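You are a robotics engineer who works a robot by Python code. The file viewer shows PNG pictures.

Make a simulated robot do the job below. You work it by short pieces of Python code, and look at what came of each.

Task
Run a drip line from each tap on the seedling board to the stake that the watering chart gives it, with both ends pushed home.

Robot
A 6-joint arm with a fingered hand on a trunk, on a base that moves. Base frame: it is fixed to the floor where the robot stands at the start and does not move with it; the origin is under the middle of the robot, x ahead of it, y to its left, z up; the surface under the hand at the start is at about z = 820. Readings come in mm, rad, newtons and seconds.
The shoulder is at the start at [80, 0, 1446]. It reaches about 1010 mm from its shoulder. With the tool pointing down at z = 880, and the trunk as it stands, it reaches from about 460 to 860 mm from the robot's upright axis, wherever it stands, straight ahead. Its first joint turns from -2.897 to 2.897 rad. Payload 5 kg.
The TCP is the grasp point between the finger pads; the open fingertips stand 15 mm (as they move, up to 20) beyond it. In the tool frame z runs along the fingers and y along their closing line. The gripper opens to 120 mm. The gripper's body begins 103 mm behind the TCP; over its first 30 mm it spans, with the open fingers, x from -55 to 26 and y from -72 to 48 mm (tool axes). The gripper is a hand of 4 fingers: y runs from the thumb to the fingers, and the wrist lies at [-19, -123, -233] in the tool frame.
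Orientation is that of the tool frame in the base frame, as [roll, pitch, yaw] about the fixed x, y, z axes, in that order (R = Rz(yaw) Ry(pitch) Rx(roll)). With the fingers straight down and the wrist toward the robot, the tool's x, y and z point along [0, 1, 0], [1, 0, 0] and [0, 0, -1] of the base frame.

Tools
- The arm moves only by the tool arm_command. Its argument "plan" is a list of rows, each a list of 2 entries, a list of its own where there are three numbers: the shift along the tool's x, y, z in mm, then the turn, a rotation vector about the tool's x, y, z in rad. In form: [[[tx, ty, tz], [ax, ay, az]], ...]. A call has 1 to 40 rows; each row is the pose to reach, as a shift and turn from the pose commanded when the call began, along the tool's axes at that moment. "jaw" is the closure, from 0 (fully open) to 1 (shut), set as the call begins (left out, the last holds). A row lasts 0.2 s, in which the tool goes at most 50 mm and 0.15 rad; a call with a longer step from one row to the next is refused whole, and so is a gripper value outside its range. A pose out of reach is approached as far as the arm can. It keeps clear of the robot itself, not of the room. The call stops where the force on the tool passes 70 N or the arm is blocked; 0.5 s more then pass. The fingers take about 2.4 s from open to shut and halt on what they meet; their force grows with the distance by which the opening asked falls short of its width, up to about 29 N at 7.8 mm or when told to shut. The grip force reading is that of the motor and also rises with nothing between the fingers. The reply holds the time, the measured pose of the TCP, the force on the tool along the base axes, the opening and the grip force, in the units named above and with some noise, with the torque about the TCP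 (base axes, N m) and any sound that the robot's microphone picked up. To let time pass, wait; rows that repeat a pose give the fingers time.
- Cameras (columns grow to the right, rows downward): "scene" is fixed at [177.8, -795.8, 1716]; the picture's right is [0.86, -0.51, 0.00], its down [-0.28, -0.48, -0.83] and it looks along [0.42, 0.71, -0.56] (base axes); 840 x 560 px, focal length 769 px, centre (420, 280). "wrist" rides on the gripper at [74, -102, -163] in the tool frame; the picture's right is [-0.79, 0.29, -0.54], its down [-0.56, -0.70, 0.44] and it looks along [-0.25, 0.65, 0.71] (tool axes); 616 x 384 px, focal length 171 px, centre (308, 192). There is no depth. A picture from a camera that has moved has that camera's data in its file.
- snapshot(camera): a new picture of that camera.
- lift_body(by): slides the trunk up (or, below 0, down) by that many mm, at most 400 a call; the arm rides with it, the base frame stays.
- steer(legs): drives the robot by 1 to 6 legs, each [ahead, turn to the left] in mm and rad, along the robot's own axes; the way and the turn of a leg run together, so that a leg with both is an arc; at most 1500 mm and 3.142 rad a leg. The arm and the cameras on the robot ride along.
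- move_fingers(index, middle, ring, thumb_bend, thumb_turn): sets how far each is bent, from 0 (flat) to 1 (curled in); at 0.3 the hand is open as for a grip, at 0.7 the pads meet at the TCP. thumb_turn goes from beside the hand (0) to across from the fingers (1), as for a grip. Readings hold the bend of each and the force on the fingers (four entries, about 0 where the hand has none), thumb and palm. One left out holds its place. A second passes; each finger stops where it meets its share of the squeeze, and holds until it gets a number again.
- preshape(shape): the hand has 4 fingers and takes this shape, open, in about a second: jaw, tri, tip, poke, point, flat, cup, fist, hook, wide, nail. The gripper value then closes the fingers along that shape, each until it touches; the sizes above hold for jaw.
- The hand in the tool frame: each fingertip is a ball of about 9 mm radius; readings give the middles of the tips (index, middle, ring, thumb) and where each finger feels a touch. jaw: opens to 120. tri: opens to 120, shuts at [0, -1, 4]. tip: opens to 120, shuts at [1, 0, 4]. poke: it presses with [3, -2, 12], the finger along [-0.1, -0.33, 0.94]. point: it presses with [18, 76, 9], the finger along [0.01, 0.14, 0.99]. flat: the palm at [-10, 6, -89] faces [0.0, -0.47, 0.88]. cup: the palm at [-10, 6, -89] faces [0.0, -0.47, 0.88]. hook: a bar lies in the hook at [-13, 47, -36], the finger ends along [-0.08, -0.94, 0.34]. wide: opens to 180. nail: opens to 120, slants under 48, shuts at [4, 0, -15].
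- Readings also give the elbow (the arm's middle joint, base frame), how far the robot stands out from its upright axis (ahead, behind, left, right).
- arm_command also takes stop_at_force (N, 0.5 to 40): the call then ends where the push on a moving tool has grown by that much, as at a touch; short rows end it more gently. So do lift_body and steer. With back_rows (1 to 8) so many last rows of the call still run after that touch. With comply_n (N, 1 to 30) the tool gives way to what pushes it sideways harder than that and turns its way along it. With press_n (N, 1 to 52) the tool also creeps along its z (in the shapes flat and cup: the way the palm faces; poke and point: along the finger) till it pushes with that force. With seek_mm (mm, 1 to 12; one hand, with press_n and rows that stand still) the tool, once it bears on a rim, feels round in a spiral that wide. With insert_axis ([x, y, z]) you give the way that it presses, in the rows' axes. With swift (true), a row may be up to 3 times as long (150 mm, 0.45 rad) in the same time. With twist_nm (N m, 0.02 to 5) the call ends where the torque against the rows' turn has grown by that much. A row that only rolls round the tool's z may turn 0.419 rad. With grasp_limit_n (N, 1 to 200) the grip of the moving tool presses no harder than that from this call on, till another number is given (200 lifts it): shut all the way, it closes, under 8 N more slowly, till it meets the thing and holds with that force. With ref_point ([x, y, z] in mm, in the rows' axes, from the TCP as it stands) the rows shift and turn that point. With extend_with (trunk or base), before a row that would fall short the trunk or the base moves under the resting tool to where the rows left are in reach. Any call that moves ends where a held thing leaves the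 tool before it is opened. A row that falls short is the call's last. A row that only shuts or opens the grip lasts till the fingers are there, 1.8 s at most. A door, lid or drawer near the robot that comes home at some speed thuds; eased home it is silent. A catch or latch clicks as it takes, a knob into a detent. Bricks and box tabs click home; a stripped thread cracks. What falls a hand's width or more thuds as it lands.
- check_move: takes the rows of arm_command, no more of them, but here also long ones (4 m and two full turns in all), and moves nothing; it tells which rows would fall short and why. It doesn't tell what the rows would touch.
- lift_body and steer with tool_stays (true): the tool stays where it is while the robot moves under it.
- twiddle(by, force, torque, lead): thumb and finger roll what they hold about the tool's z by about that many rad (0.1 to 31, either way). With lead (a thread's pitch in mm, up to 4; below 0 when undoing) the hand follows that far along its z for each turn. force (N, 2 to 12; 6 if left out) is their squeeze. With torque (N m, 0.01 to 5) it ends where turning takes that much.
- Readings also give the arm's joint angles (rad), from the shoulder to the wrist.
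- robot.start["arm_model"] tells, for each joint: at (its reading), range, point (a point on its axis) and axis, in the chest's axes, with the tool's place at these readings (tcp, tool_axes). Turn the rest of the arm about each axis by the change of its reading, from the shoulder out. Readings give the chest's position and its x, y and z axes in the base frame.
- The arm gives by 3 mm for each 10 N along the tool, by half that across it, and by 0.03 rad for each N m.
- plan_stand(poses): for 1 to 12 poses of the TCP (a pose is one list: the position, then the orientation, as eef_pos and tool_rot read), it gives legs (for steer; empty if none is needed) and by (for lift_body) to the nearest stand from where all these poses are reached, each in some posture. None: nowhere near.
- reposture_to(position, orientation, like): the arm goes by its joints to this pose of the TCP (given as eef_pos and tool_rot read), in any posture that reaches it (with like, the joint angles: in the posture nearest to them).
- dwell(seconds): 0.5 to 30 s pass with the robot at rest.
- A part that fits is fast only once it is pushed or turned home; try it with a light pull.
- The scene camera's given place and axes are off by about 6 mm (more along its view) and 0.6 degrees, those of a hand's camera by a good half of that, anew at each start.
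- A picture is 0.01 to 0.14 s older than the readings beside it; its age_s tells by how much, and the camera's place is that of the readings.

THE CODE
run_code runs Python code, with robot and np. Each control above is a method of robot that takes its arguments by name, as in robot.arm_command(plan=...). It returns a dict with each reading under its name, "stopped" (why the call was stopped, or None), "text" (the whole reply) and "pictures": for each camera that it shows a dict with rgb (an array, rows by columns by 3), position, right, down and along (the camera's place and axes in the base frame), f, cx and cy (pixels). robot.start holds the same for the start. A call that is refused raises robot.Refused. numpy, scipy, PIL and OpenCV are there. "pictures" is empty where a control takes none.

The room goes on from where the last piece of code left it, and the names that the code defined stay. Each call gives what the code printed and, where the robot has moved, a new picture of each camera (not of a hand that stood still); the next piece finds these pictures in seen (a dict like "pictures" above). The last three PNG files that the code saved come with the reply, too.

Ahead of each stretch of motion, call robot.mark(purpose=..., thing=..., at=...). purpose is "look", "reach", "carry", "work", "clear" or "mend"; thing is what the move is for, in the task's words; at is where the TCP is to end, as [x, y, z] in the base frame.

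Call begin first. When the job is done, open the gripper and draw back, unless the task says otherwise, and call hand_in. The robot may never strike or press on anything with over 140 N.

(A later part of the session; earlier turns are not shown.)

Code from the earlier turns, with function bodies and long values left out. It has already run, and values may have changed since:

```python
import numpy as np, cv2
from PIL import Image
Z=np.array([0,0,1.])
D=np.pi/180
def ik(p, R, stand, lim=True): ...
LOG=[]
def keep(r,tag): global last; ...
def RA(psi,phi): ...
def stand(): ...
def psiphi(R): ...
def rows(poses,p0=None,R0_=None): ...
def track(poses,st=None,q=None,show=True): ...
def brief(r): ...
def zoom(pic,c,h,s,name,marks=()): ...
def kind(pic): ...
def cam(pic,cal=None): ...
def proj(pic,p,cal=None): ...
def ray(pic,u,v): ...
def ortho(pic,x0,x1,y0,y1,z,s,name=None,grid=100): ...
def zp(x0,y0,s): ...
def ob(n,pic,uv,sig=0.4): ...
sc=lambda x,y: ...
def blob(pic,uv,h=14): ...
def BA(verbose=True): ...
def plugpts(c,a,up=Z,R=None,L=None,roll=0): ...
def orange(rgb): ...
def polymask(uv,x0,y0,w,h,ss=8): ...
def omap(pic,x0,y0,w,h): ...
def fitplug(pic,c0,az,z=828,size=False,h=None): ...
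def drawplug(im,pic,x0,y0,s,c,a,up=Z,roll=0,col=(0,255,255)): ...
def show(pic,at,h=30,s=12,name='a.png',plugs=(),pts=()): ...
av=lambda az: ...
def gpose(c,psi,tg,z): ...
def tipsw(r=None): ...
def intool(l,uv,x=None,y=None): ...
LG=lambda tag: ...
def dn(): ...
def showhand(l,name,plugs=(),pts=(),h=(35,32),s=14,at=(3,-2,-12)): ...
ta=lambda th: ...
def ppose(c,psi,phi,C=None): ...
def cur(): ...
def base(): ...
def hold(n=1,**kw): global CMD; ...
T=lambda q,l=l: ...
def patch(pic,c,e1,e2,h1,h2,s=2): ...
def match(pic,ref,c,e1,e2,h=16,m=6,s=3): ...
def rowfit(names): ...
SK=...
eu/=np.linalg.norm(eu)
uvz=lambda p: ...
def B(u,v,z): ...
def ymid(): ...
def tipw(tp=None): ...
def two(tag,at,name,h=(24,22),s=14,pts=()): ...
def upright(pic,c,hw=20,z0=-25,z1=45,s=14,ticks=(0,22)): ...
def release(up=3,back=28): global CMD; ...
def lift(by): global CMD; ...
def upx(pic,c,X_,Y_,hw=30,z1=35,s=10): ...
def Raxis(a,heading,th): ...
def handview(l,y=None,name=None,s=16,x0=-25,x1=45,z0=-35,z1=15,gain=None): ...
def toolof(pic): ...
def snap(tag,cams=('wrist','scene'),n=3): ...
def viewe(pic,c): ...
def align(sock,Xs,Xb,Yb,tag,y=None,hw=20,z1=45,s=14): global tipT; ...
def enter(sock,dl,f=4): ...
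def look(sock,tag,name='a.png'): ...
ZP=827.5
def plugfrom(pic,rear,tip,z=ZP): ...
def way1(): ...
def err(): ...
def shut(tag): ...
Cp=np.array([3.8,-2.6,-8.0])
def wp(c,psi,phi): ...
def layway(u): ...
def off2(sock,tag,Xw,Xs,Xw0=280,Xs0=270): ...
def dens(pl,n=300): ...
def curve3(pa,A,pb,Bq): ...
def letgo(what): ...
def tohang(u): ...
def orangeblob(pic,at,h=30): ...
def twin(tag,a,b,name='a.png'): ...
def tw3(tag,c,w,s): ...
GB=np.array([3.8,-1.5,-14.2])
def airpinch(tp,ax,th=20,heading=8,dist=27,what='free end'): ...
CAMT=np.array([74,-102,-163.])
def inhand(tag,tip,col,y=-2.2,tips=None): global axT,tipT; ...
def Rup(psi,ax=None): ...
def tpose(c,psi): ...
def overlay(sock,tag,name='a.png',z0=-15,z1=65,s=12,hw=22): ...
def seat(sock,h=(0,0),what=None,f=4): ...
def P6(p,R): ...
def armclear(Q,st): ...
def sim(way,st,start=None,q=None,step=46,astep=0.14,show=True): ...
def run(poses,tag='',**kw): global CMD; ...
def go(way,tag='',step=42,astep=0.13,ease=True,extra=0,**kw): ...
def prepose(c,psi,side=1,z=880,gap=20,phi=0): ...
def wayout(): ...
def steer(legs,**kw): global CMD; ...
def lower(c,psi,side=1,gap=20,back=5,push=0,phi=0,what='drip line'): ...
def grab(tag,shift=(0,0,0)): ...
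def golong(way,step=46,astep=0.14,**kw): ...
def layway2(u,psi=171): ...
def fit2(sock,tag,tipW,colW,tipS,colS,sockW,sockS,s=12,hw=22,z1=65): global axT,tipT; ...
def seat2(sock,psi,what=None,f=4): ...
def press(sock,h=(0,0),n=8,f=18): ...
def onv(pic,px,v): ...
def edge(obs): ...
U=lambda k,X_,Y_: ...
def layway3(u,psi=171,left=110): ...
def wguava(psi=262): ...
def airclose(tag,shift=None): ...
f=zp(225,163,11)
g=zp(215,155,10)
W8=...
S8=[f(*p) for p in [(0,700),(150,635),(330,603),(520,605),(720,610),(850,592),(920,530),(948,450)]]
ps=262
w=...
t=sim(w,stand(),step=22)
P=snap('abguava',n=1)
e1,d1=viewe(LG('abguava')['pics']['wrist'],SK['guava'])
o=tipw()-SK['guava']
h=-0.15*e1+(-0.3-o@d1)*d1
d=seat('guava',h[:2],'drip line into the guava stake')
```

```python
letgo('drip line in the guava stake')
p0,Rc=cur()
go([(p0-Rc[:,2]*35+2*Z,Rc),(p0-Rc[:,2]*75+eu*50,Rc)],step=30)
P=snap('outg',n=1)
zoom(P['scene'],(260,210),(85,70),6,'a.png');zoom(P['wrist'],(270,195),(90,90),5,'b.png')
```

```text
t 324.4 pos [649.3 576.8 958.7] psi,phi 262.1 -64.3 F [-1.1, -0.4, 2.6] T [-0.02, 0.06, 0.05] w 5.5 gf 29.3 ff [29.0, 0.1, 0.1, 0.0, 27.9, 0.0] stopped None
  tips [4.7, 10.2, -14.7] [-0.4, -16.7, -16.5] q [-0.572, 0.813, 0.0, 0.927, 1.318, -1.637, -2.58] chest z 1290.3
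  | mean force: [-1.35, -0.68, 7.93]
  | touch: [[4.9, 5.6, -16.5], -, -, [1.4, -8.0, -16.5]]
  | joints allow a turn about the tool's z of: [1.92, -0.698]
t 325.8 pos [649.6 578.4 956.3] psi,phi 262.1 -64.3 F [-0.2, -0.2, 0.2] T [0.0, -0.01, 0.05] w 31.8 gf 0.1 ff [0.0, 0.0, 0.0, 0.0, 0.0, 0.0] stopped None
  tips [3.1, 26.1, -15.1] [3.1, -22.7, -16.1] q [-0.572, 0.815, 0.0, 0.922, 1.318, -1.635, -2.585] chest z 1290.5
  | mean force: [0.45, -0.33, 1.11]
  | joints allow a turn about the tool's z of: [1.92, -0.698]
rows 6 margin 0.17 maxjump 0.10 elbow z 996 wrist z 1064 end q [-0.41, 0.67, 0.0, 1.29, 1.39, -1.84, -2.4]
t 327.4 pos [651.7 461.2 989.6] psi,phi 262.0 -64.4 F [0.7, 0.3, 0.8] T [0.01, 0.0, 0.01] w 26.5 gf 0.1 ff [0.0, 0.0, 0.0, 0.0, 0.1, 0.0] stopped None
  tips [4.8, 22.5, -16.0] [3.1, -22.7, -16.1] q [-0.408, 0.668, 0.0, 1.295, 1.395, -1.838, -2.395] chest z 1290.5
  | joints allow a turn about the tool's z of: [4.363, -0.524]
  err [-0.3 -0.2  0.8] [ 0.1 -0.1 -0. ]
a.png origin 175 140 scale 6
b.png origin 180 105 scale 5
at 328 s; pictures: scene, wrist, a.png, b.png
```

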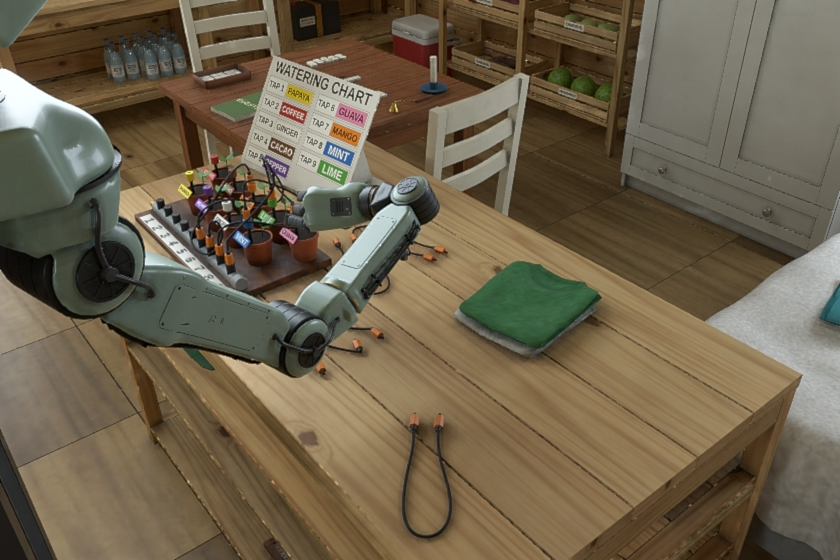

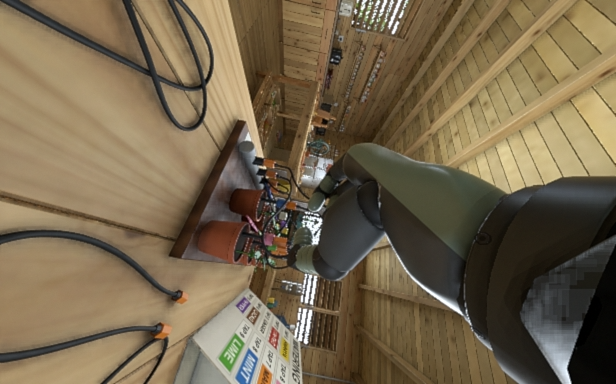

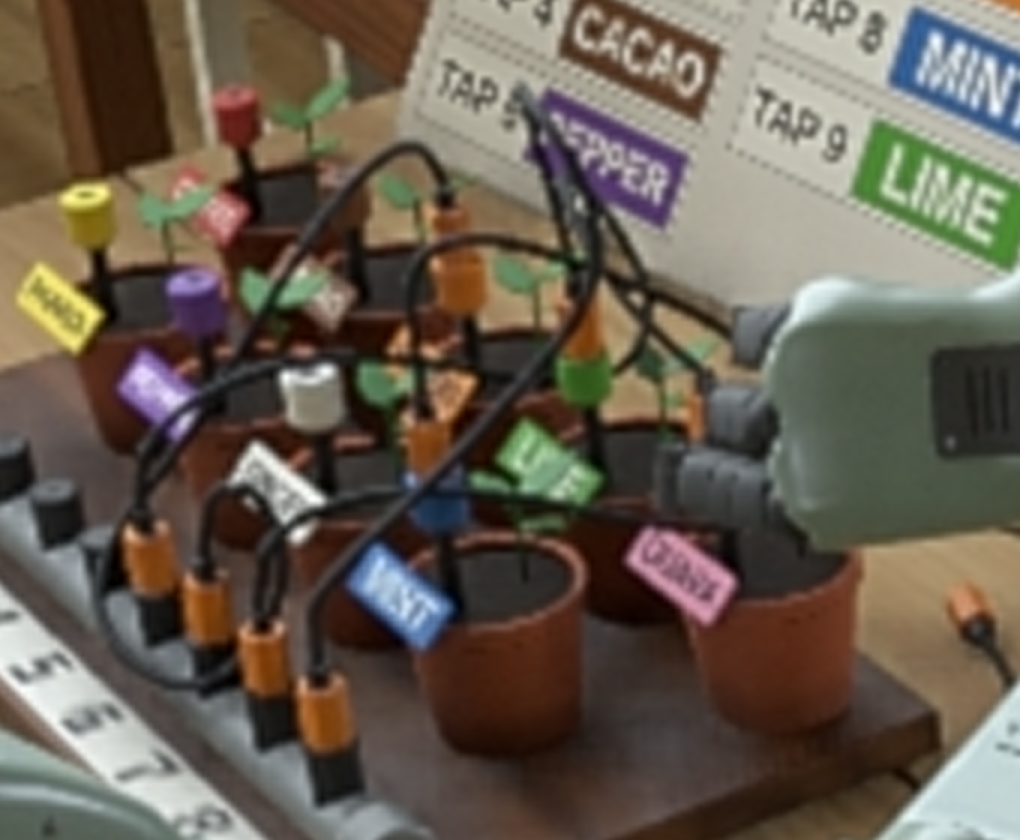

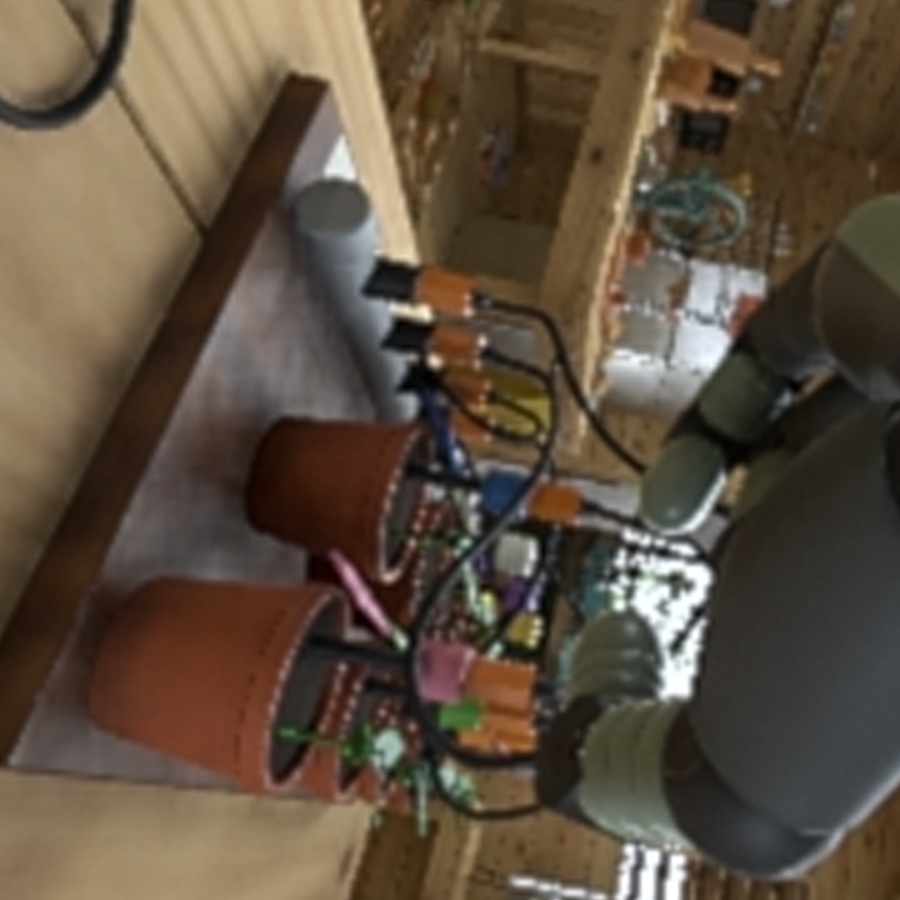

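```python
Sc=LG('sc2') if False else [l for l in LOG if l['tag']=='sc2'][-1]
ortho(Sc['pics']['scene'],660,1000,320,720,ZP,2.6,'a.png',grid=50)
def drive(st,legs,n=12):
    x,y,h=st[:3];out=[]
    for a,tn in legs:
        for i in range(n):
            x+=a/n*np.cos(h+tn/n/2);y+=a/n*np.sin(h+tn/n/2);h+=tn/n;out.append((x,y,h,st[3]))
    return out
legs=[[-110,1.70],[440,0],[95,-1.565]]
tr=drive(stand(),legs)
print([(round(-127-uvz(np.array([s[0],s[1],0]))[1]),round(s[2]/D)) for s in tr[::2]],tr[-1])
S1=tr[-1]
FB=np.array([620,14,ZP]);pw,Rw_=prepose(FB,50,1,930)
q=None
for s in [stand()]+tr[2::3]:
    so=[k for k in ik(pw,Rw_,s) if k[5]<0]
    print(np.round(so[0],2).tolist() if so else None,armclear(so[:1],s)[0].round() if so else '')
def chk(nm,pr,cz=(1300,1240,1180)):
    out=[]
    for z in cz:
        s=(S1[0],S1[1],S1[2],z);so=ik(*pr,s);out.append([(np.round(k[3:],1).tolist(),int(armclear([k],s)[0])) for k in so if k[5]<0])
    print(nm,out)
for k in('tap5','tap4','tap1'):
    chk(k+' A',ppose(SK[k]+18*Z,171,-88));chk(k+' B',ppose(SK[k]+18*Z,-7,88))
chk('pepper',tpose(SK['pepper']-9*Z,171));chk('cacao',tpose(SK['cacao']-9*Z,135));chk('ginger',tpose(SK['ginger']-9*Z,188));chk('coffee',tpose(SK['coffee']-9*Z,171))
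chk('backR B',gpose([903,437],108,0,831));chk('twin1',ppose(B(-480,-150,680),188,-68,GB));chk('twin5',ppose(B(-300,-150,680),188,-68,GB))
```

```text
[(331, 8), (349, 24), (366, 41), (380, 57), (390, 73), (395, 89), (395, 97), (394, 97), (394, 97), (393, 97), (392, 97), (391, 97), (390, 90), (386, 75), (378, 60), (367, 45), (353, 30), (338, 15)] (np.float64(51.26759523524678), np.float64(431.2828774853667), np.float64(0.1345000000416667), 1290.5)
None 
None 
None 
[1.12, 0.35, 0.0, 2.14, -0.51, -1.97, 0.52] 141.0
[1.5, 0.42, 0.0, 2.01, -0.53, -1.94, 0.58] 160.0
[1.75, 0.43, 0.0, 1.99, -0.39, -1.86, 0.43] 159.0
[1.97, 0.49, 0.0, 1.88, -0.26, -1.77, 0.3] 161.0
[2.16, 0.59, 0.0, 1.69, -0.14, -1.65, 0.18] 170.0
[2.31, 0.74, 0.0, 1.4, -0.05, -1.5, 0.08] 193.0
[1.98, 0.71, 0.0, 1.46, -0.02, -1.53, 0.02] 176.0
[1.64, 0.66, 0.0, 1.57, 0.01, -1.58, -0.02] 153.0
[1.28, 0.59, 0.0, 1.7, 0.03, -1.64, -0.04] 128.0
[0.9, 0.51, 0.0, 1.84, 0.04, -1.71, -0.05] 107.0
tap5 A [[([2.1, -1.3, -0.7, -0.3], 110)], [([2.3, -1.1, -0.7, -0.6], 110)], [([2.4, -0.9, -0.8, -0.8], 109)]]
tap5 B [[], [], []]
tap4 A [[([2.1, -1.3, -0.7, -0.3], 110)], [([2.2, -1.1, -0.8, -0.6], 110)], [([2.4, -1.0, -0.9, -0.8], 110)]]
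tap4 B [[], [], []]
tap1 A [[([1.8, -1.4, -0.9, -0.3], 110)], [([1.9, -1.2, -1.0, -0.5], 110)], [([2.0, -1.1, -1.0, -0.7], 108)]]
tap1 B [[], [], []]
pepper [[([2.3, -0.4, -0.9, -0.9], 102)], [([2.4, -0.3, -1.1, -0.9], 102)], [([2.4, -0.3, -1.3, -1.0], 80)]]
cacao [[([1.7, -1.1, -1.3, -0.2], 42)], [([1.8, -1.1, -1.4, -0.3], 42)], [([1.8, -1.1, -1.4, -0.5], 36)]]
ginger [[([2.4, 0.6, -1.0, -1.7], 76)], [([2.5, 0.6, -1.2, -1.5], 76)], []]
coffee [[([1.8, -0.5, -0.9, -0.7], 41)], [([1.9, -0.5, -1.0, -0.8], 40)], [([2.0, -0.4, -1.2, -0.9], 34)]]
backR B [[([0.9, 0.3, -1.1, -0.5], 49)], [([1.0, 0.3, -1.2, -0.4], 22)], [([1.1, 0.2, -1.4, -0.4], 17)]]
twin1 [[([1.2, -1.4, -0.8, 0.3], 162)], [([1.4, -1.2, -0.8, 0.0], 162)], [([1.6, -1.1, -0.9, -0.2], 162)]]
twin5 [[([1.6, -1.4, -0.7, 0.3], 162)], [([1.9, -1.2, -0.8, 0.0], 162)], [([2.0, -1.0, -0.8, -0.2], 162)]]
at 328 s; pictures: a.png
```

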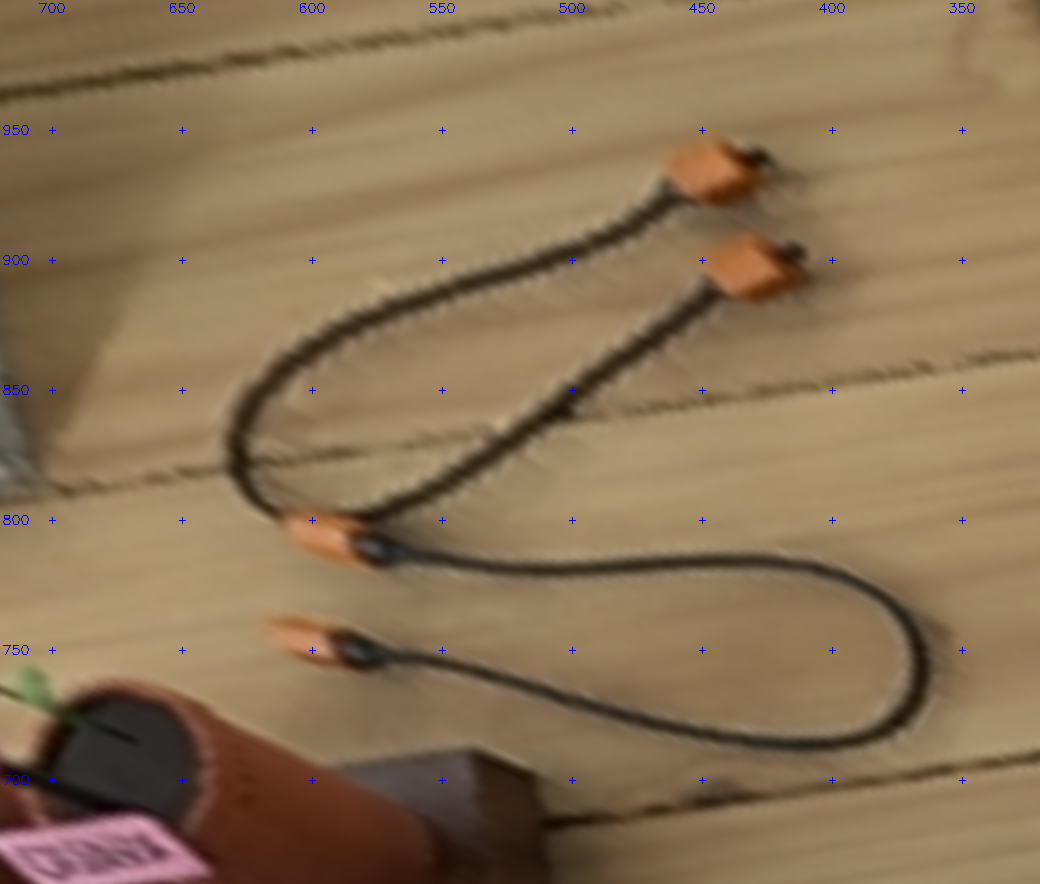

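```python
legs=[[-112,1.705],[435,0],[88,-1.568]]
tr=drive(stand(),legs);S1=tr[-1];print(S1,-127-uvz(np.array([S1[0],S1[1],0]))[1])
pw,Rw_=ppose([720,380,985],185,-58)
t=sim([ppose([690,410,990],228,-62),(pw,Rw_)],stand());q=t['q']
for s in tr[1::3]:
    t_=track([(pw,Rw_)],s,q,False);q=t_['q'];print(np.round(q,2).tolist(),round(t_['margin'],2),armclear([q],s)[0].round())
f=zp(0,0,1)
S=[l for l in LOG if l['tag']=='ab6'][-1]['pics']['scene']
show(S,[640,-5,ZP],(34,26),14,'a.png')
pp,Rp=prepose(FB,50,1,875)
t=sim([ppose([670,200,960],120,-28),(pp+[5,25,30],RA(58,-4)),(pp,Rp)],S1,(pw,Rw_),q)
```

```text
(np.float64(44.74025822740604), np.float64(419.73583442457624), np.float64(0.13650000004166632), 1290.5) 337.9265740395626
rows 11 margin 0.21 maxjump 0.17 elbow z 914 wrist z 1095 end q [-0.61, 0.31, 0.0, 2.04, 0.2, -1.23, -1.37]
   clearance 59 [ 451. -188.  928.]
[-0.26, 0.32, 0.0, 2.02, 0.26, -1.23, -1.42] 0.55 81.0
[0.24, 0.38, 0.0, 1.93, 0.34, -1.21, -1.49] 0.64 98.0
[0.71, 0.46, 0.0, 1.79, 0.38, -1.17, -1.54] 0.78 119.0
[1.13, 0.55, 0.0, 1.62, 0.39, -1.1, -1.56] 0.91 142.0
[1.39, 0.54, 0.0, 1.64, 0.5, -1.15, -1.66] 0.86 146.0
[1.59, 0.52, 0.0, 1.67, 0.66, -1.25, -1.8] 0.76 144.0
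[1.79, 0.55, 0.0, 1.62, 0.82, -1.34, -1.94] 0.66 146.0
[1.97, 0.63, 0.0, 1.48, 0.94, -1.42, -2.09] 0.59 155.0
[1.8, 0.63, 0.0, 1.48, 1.0, -1.49, -2.13] 0.52 147.0
[1.45, 0.56, 0.0, 1.6, 1.02, -1.55, -2.1] 0.46 125.0
[1.08, 0.48, 0.0, 1.74, 1.03, -1.59, -2.06] 0.41 103.0
[0.69, 0.41, 0.0, 1.88, 1.03, -1.62, -2.01] 0.39 85.0
a.png origin 397 395 scale 14
rows 20 margin 0.29 maxjump 0.13 elbow z 923 wrist z 1112 end q [0.88, 0.43, 0.0, 1.8, 0.03, -1.58, -0.04]
   clearance 82 [ 163. -228.  926.]
at 328 s; pictures: a.png
```

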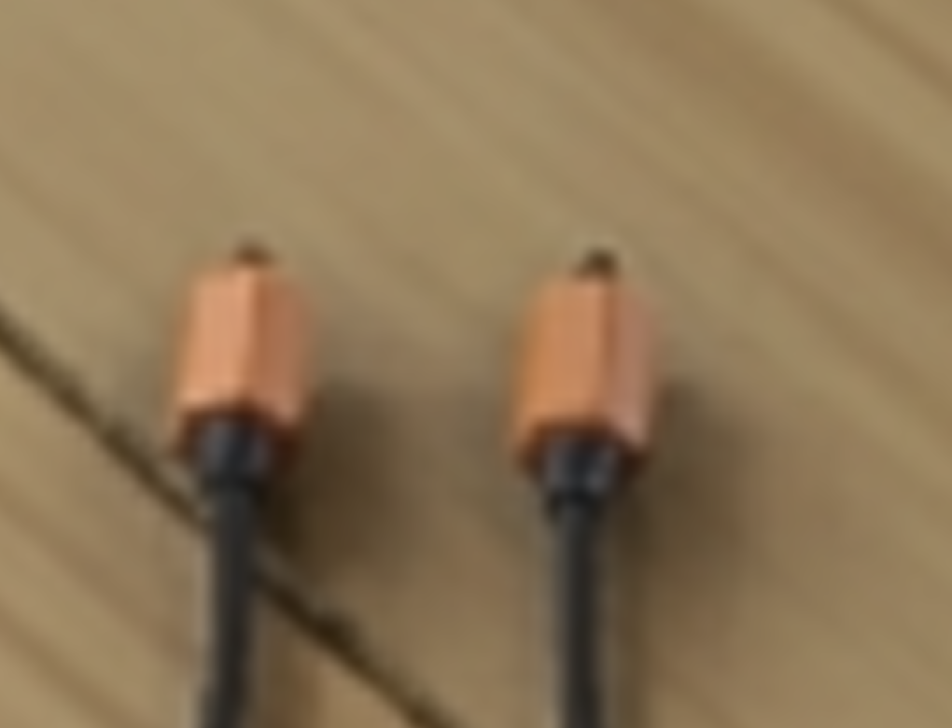

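```python
f=zp(397,395,14);FB1,azb1=plugfrom(S,f(235,440),f(252,245));FB2,azb2=plugfrom(S,f(580,455),f(600,252))
pp,Rp=prepose(FB1,azb1,1,875)
robot.mark(purpose='reach',thing='drip line for tap 5',at=[float(v) for v in pp])
go([ppose([690,410,990],228,-62),(pw,Rw_)],jaw=0.35,step=45,astep=0.14)
steer(legs,tool_stays=True)
print(-127-uvz(np.array([stand()[0],stand()[1],0]))[1])
```

```text
centre [616.3   9.5 827.5] az 56.5 len 32.4
centre [649.9 -13.  827.5] az 54.5 len 33.7
rows 11 margin 0.21 maxjump 0.17 elbow z 914 wrist z 1094 end q [-0.61, 0.31, 0.0, 2.04, 0.2, -1.23, -1.37]
t 330.4 pos [728.9 383.5 983.3] psi,phi 185.0 -57.8 F [-0.1, -0.1, 0.0] T [0.01, 0.03, 0.01] w 81.6 gf 0.0 ff [0.0, 0.0, 0.1, 0.0, 0.0, 0.1] stopped None
  tips [0.2, 47.9, 5.0] [-0.4, -50.5, 3.9] q [-0.606, 0.305, 0.0, 2.042, 0.199, -1.232, -1.363] chest z 1290.5
  | joints allow a turn about the tool's z of: [3.665, -1.396]
  err [ 0.4  0.1 -0.7] [ 0.   0.2 -0.1]
t 366.3 pos [727.1 371.  984.1] psi,phi 183.8 -58.1 F [-0.4, -0.3, 0.5] T [-0.03, -0.01, 0.0] w 81.6 gf 0.1 ff [0.0, 0.1, 0.0, 0.0, 0.0, 0.0] stopped None
  tips [0.2, 47.9, 5.0] [0.1, -49.4, 4.1] q [0.553, 0.38, 0.0, 1.916, 1.023, -1.62, -1.991] chest z 1289.8
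[47.5, 418.0, 0.122] [43.3, 420.2, 1289.8] [693.0, 296.0, 338.0, 338.0]
339.2883911245318
at 366 s; pictures: scene, wrist
```

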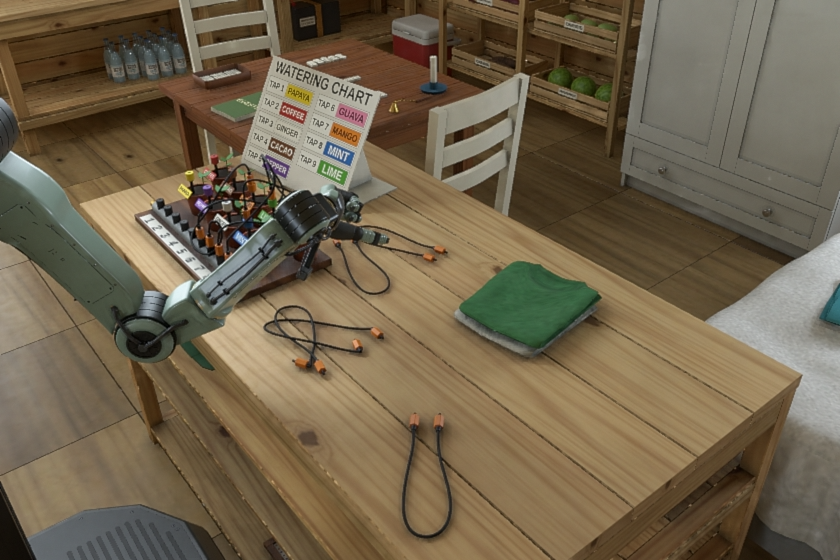

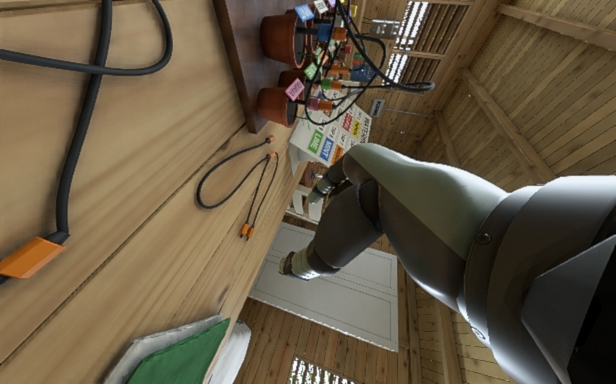

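```python
P=snap('S1',n=2)
zoom(P['wrist'],(310,65),(60,65),8,'a.png',marks=[proj(P['wrist'],SK[k]) for k in('guava','mint','lime')])
go([ppose([670,200,960],120,-28),(pp+[5,25,30],RA(60,-4)),(pp,Rp)],step=46,astep=0.14)
P=snap('pre5')
ortho(P['wrist'],560,700,-70,70,ZP,6,'b.png',grid=20)
show(P['scene'],B(-90,80,960),(85,65),7,'c.png')
```

```text
a.png origin 250 0 scale 8
rows 19 margin 0.29 maxjump 0.12 elbow z 923 wrist z 1112 end q [0.91, 0.44, 0.0, 1.78, 0.12, -1.58, -0.16]
t 370.5 pos [593.1  23.1 880.3] psi,phi 56.4 0.4 F [-0.9, -0.2, 0.2] T [-0.01, -0.02, 0.02] w 81.6 gf 0.0 ff [0.0, 0.0, 0.0, 0.0, 0.0, 0.0] stopped None
  tips [0.2, 47.9, 5.0] [0.1, -49.4, 4.1] q [0.909, 0.442, 0.0, 1.78, 0.126, -1.585, -0.155] chest z 1289.8
  | joints allow a turn about the tool's z of: [1.571, -1.571]
  err [1.1 0.5 0.9] [-0.   0.4  0.1]
c.png origin 154 136 scale 7
at 370 s; pictures: scene, wrist, a.png, b.png, c.png
```

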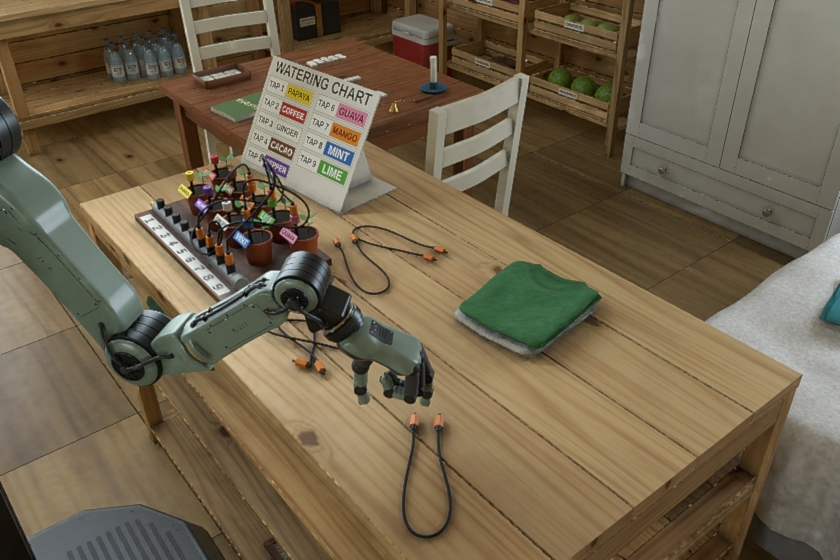

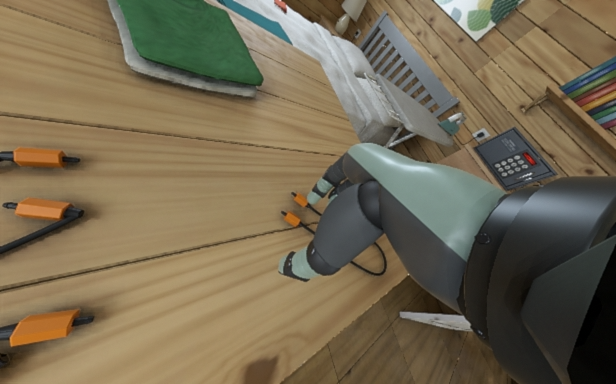

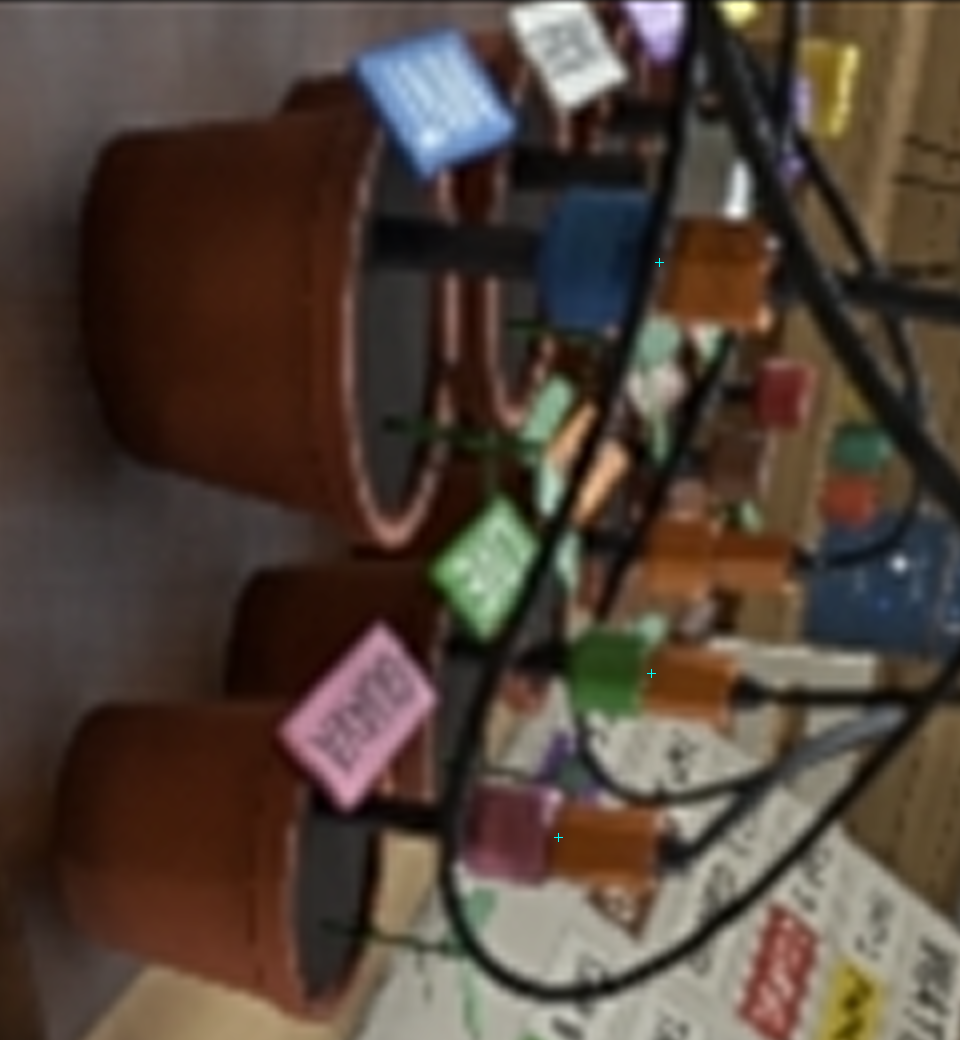

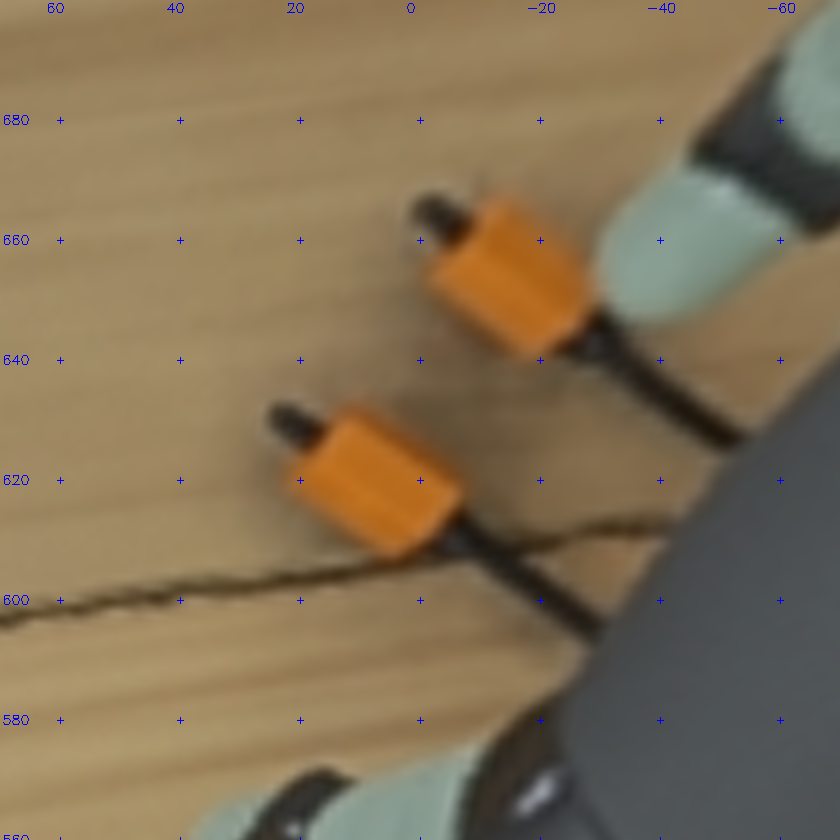

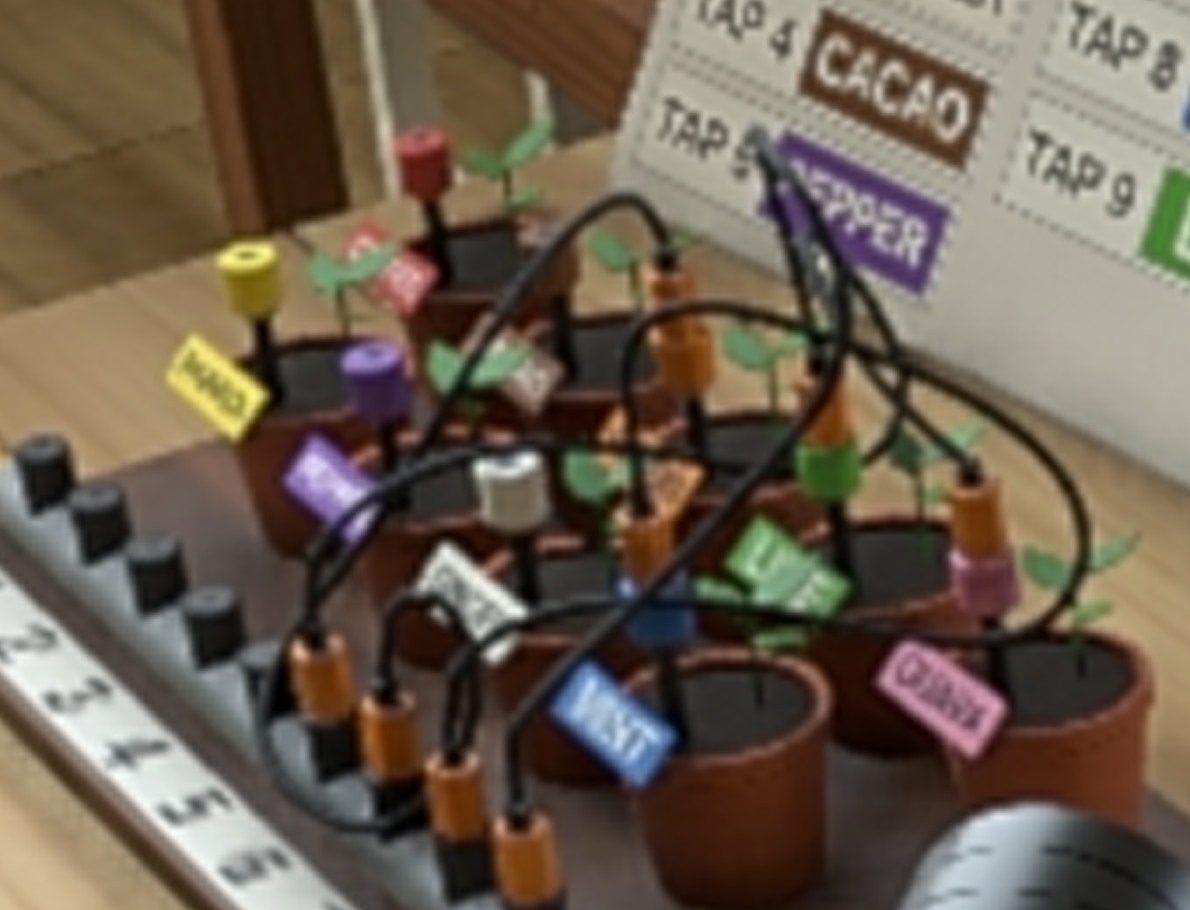

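```python
FB1=np.array([619.8,7.6,ZP])
lower(FB1,55,gap=20.1,back=5,what='drip line for tap 5')
P=snap('dn5',cams=('wrist',));handview(LG('dn5'),y=-2,name='b.png')
```

```text
rows 7 margin 0.44 maxjump 0.04 elbow z 930 wrist z 1071 end q [0.89, 0.46, 0.0, 1.6, 0.1, -1.43, -0.14]
t 372.2 pos [618.8   4.5 838.3] psi,phi 55.2 0.3 F [0.3, 0.1, 0.6] T [-0.01, 0.01, 0.02] w 81.6 gf 0.0 ff [0.1, 0.1, 0.1, 0.0, 0.1, 0.1] stopped None
  tips [0.2, 47.9, 5.0] [0.1, -49.4, 4.1] q [0.895, 0.464, 0.0, 1.606, 0.103, -1.433, -0.141] chest z 1289.8
  | joints allow a turn about the tool's z of: [2.269, -1.745]
  err [0.2 1.  0.5] [ 0.1  0.3 -0.2]
rows 7 margin 0.58 maxjump 0.01 elbow z 939 wrist z 1043 end q [0.9, 0.44, 0.0, 1.55, 0.1, -1.36, -0.16]
t 374.7 pos [615.3  -1.2 814.6] psi,phi 55.1 0.3 F [-0.8, 1.1, 3.6] T [-0.03, -0.05, 0.05] w 27.6 gf 0.1 ff [3.4, 0.0, 0.0, 0.0, 0.1, 0.0] stopped stopped in row 7: the force on the tool changed by as much as was asked; the commanded pose now lies on the row's line, as far along as the tool got
  tips [4.5, 23.8, -15.3] [3.1, -24.4, -15.9] q [0.908, 0.442, 0.0, 1.562, 0.113, -1.365, -0.161] chest z 1290.9
  | touch: [[8.0, 18.5, -5.6], -, -, -]
  | joints allow a turn about the tool's z of: [2.094, -1.571]
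  | stopped in row 7: the force on the tool changed by as much as was asked; the commanded pose now lies on the row's line, as far along as the tool got
[[637.3 -11.2 830. ]
 [596.9  15.3 830.4]]
hand view y -2 x=X/16+-25 z=Y/16+-35
at 375 s; pictures: scene, wrist, b.png
```

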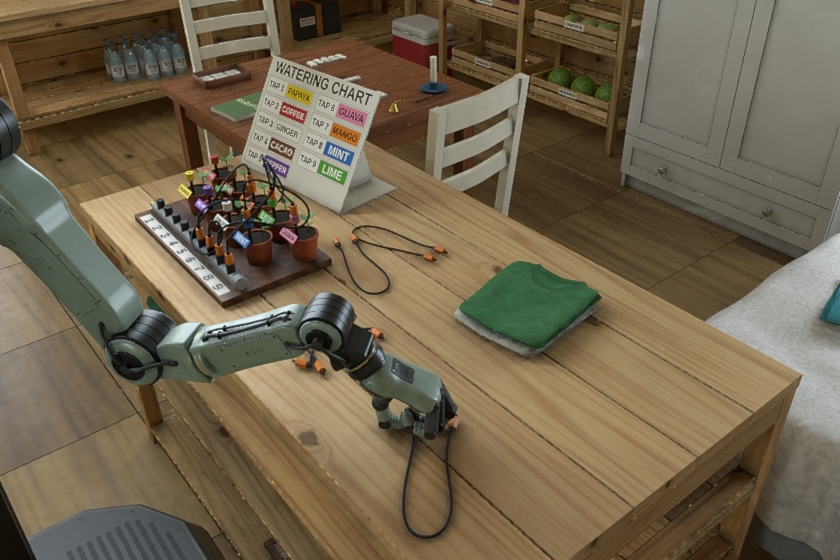

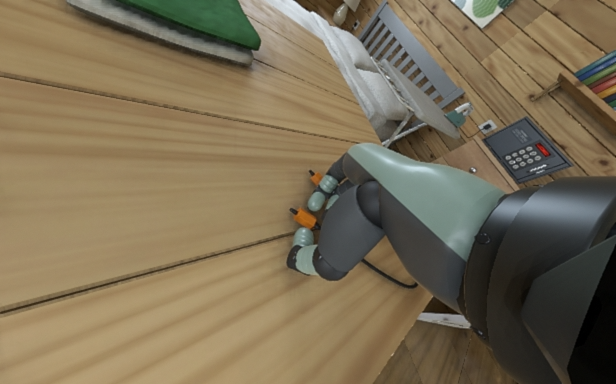

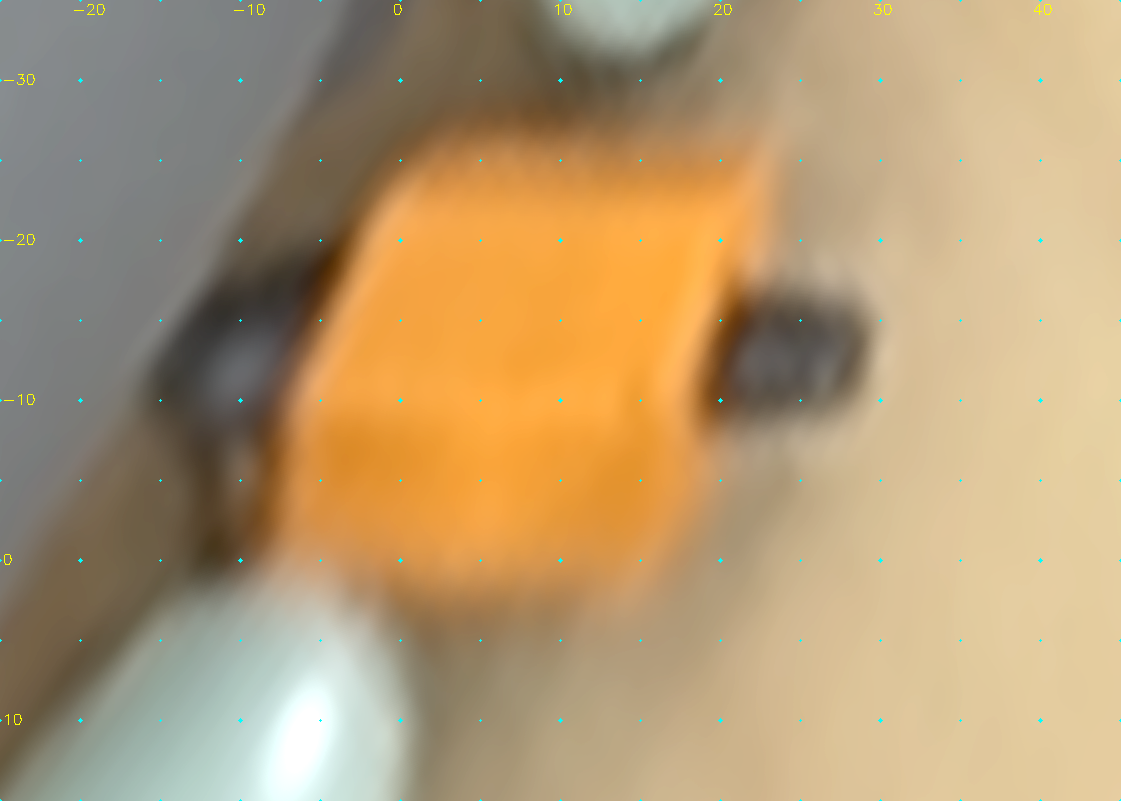

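```python
tipT=np.array([30.8,-2.2,-7.1]);axT=np.array([1.,0,0.03]);axT/=np.linalg.norm(axT)
def layway4(u,psi=171,left=60,pd=255):
    T=lambda a,b,c,ps:tpose(B(u+a,b,c-27),ps)
    return [T(-left+25,-175,1240,pd),T(-left,-200,1130,pd),T(-left,-190,1045,pd-5),T(-left+5,-130,1005,pd-30),T(-14,-48,960,psi+12),T(0,0,880.8+27+14,psi)]
p0,Rc=cur();c0=p0+Rc@Cp
w5=[(p0+35*Z,Rc),wp(c0+[0,-10,150],75,-22),wp([640,40,1130],125,-58),wp([620,170,1240],180,-84),wp([520,370,1265],228,-88),wp(B(-40,-115,1268),250,-88)]+layway4(-180)
for cz in(1290,1350,1420):
    st=(*stand()[:3],cz);qs=[k for k in ik(p0,Rc,st) if k[5]<0][0]
    t=sim(w5,st,None,qs)
    if t and cz==1350: print(np.round(t['Q'],2)[::2])
```

```text
rows 52 margin -0.18 maxjump 0.59 elbow z 881 wrist z 952 end q [-0.98, -0.34, 0.0, 2.19, -1.16, -0.68, -0.48]
   clearance 65 [  42. -197.  928.]
rows 52 margin -0.13 maxjump 0.95 elbow z 942 wrist z 952 end q [-0.98, -0.35, 0.0, 2.03, -1.38, -0.62, -0.2]
   clearance 123 [  95. -242.  969.]
[[ 0.9  0.4  0.   1.5  0.1 -1.3 -0.2]
 [ 0.9  0.5  0.   1.6  0.1 -1.4 -0.3]
 [ 0.8  0.5  0.   1.7 -0.  -1.5 -0.6]
 [ 0.8  0.5  0.   1.8  0.1 -1.5 -0.8]
 [ 0.8  0.5  0.   1.9  0.2 -1.5 -1. ]
 [ 0.9  0.5  0.   2.   0.3 -1.5 -1.3]
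 [ 0.9  0.5  0.   2.1  0.5 -1.5 -1.5]
 [ 1.   0.5  0.   2.1  0.7 -1.5 -1.7]
 [ 1.   0.5  0.   2.1  1.  -1.5 -1.9]
 [ 1.1  0.5  0.   2.   1.3 -1.6 -2. ]
 [ 1.1  0.6  0.   2.   1.6 -1.7 -2.1]
 [ 1.   0.6  0.   1.9  1.8 -1.8 -2.1]
 [ 1.   0.6  0.   1.9  2.  -1.9 -2.1]
 [ 0.9  0.6  0.   2.   2.1 -1.9 -2. ]
 [ 0.8  0.5  0.   2.2  2.2 -1.9 -1.9]
 [ 0.6  0.4  0.   2.4  2.3 -1.8 -1.8]
 [ 0.5  0.3  0.   2.5  2.2 -1.8 -1.8]
 [ 0.2  0.3  0.   2.6  2.  -1.7 -1.8]
 [-0.1  0.1  0.   2.7  1.7 -1.6 -1.9]
 [-0.2 -0.2  0.   2.6  1.6 -1.6 -2.2]
 [-0.3 -0.3  0.   2.5  1.5 -1.5 -2.6]
 [-0.3 -0.5  0.   2.4  1.4 -1.2 -2.8]
 [-0.5 -0.5  0.   2.4  1.3 -0.8 -2.7]
 [-0.7 -0.6  0.   2.3  0.8 -0.3 -2.3]
 [-1.  -0.5  0.   2.3 -0.9 -0.3 -0.7]
 [-1.  -0.4  0.   2.1 -1.3 -0.6 -0.3]]
rows 52 margin -0.43 maxjump 0.41 elbow z 1011 wrist z 952 end q [-0.98, -0.33, 0.0, 1.81, 1.48, 0.62, -2.99]
   clearance 126 [-130. -250.  952.]
at 375 s; pictures: none, as the robot has not moved
```

```python
def backed(d,cz):
    s=stand();return (s[0]-d*np.cos(s[2]),s[1]-d*np.sin(s[2]),s[2],cz)
def mid(pd=255): return [wp([580,170,1240],185,-84),wp([500,370,1265],228,-88),wp(B(-40,-115,1268),pd-5,-88)]
for d in(100,160,220):
    for cz in(1170,1230,1290):
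        st=backed(d,cz);out=[]
        for u in(-180,-270,-360):
            w=mid()+layway4(u);qs=[k for k in ik(*w[0],st,lim=False) if k[5]<0]
            t=sim(w[1:],st,w[0],qs[0],step=40,astep=0.11,show=False) if qs else None
            out.append('m %.2f j %.2f c %.0f q6 %.2f'%(t['margin'],t['jump'],armclear(t['Q'],st)[0],t['Q'][:,5].max()) if t else '-')
        print(d,cz,out)
```

```text
100 1170 ['m -0.03 j 0.20 c 31 q6 -0.79', 'm 0.09 j 0.19 c 46 q6 -0.85', 'm 0.24 j 0.19 c 61 q6 -0.89']
100 1230 ['m 0.08 j 0.25 c 73 q6 -0.62', 'm 0.15 j 0.24 c 80 q6 -0.71', 'm 0.20 j 0.23 c 83 q6 -0.71']
100 1290 ['m 0.10 j 0.35 c 119 q6 -0.46', 'm 0.16 j 0.31 c 118 q6 -0.51', 'm 0.16 j 0.30 c 119 q6 -0.53']
160 1170 ['m 0.11 j 0.19 c 74 q6 -0.74', 'm 0.22 j 0.19 c 85 q6 -0.77', 'm 0.22 j 0.19 c 91 q6 -0.79']
160 1230 ['m 0.19 j 0.24 c 113 q6 -0.57', 'm 0.19 j 0.23 c 116 q6 -0.64', 'm 0.19 j 0.23 c 118 q6 -0.67']
160 1290 ['m 0.15 j 0.34 c 126 q6 -0.41', 'm 0.15 j 0.31 c 126 q6 -0.49', 'm 0.14 j 0.30 c 126 q6 -0.50']
220 1170 ['m 0.19 j 0.19 c 121 q6 -0.69', 'm 0.19 j 0.20 c 126 q6 -0.70', 'm 0.19 j 0.20 c 126 q6 -0.70']
220 1230 ['m 0.17 j 0.25 c 126 q6 -0.52', 'm 0.16 j 0.25 c 126 q6 -0.56', 'm 0.16 j 0.24 c 126 q6 -0.59']
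220 1290 ['m 0.13 j 0.35 c 126 q6 -0.36', 'm 0.13 j 0.34 c 126 q6 -0.43', 'm 0.13 j 0.32 c 126 q6 -0.45']
at 375 s; pictures: none, as the robot has not moved
```

```python
import inspect
print(cur(),stand(),tipT,axT,GB)
```

```text
(array([615.1,  -0.3, 814.4]), array([[ 0.6,  0.8,  0. ],
       [ 0.8, -0.6,  0. ],
       [ 0. ,  0. , -1. ]])) (43.2, 420.9, np.float64(0.12301536077068234), 1290.9) [30.8 -2.2 -7.1] [1. 0. 0.] [  3.8  -1.5 -14.2]
at 375 s; pictures: none, as the robot has not moved
```

```python
np.set_printoptions(precision=1,suppress=True)
snap('pre5');handview(LG('pre5'),y=-2.2,name='a.png')
Image.fromarray(LG('pre5')['pics']['scene']['rgb'].astype(np.uint8)).resize((1680,1120),Image.BICUBIC).save('b.png')
Image.fromarray(LG('pre5')['pics']['wrist']['rgb'].astype(np.uint8)).resize((1232,768),Image.BICUBIC).save('c.png')
```

```text
hand view y -2.2 x=X/16+-25 z=Y/16+-35
at 375 s; pictures: a.png, b.png, c.png
```

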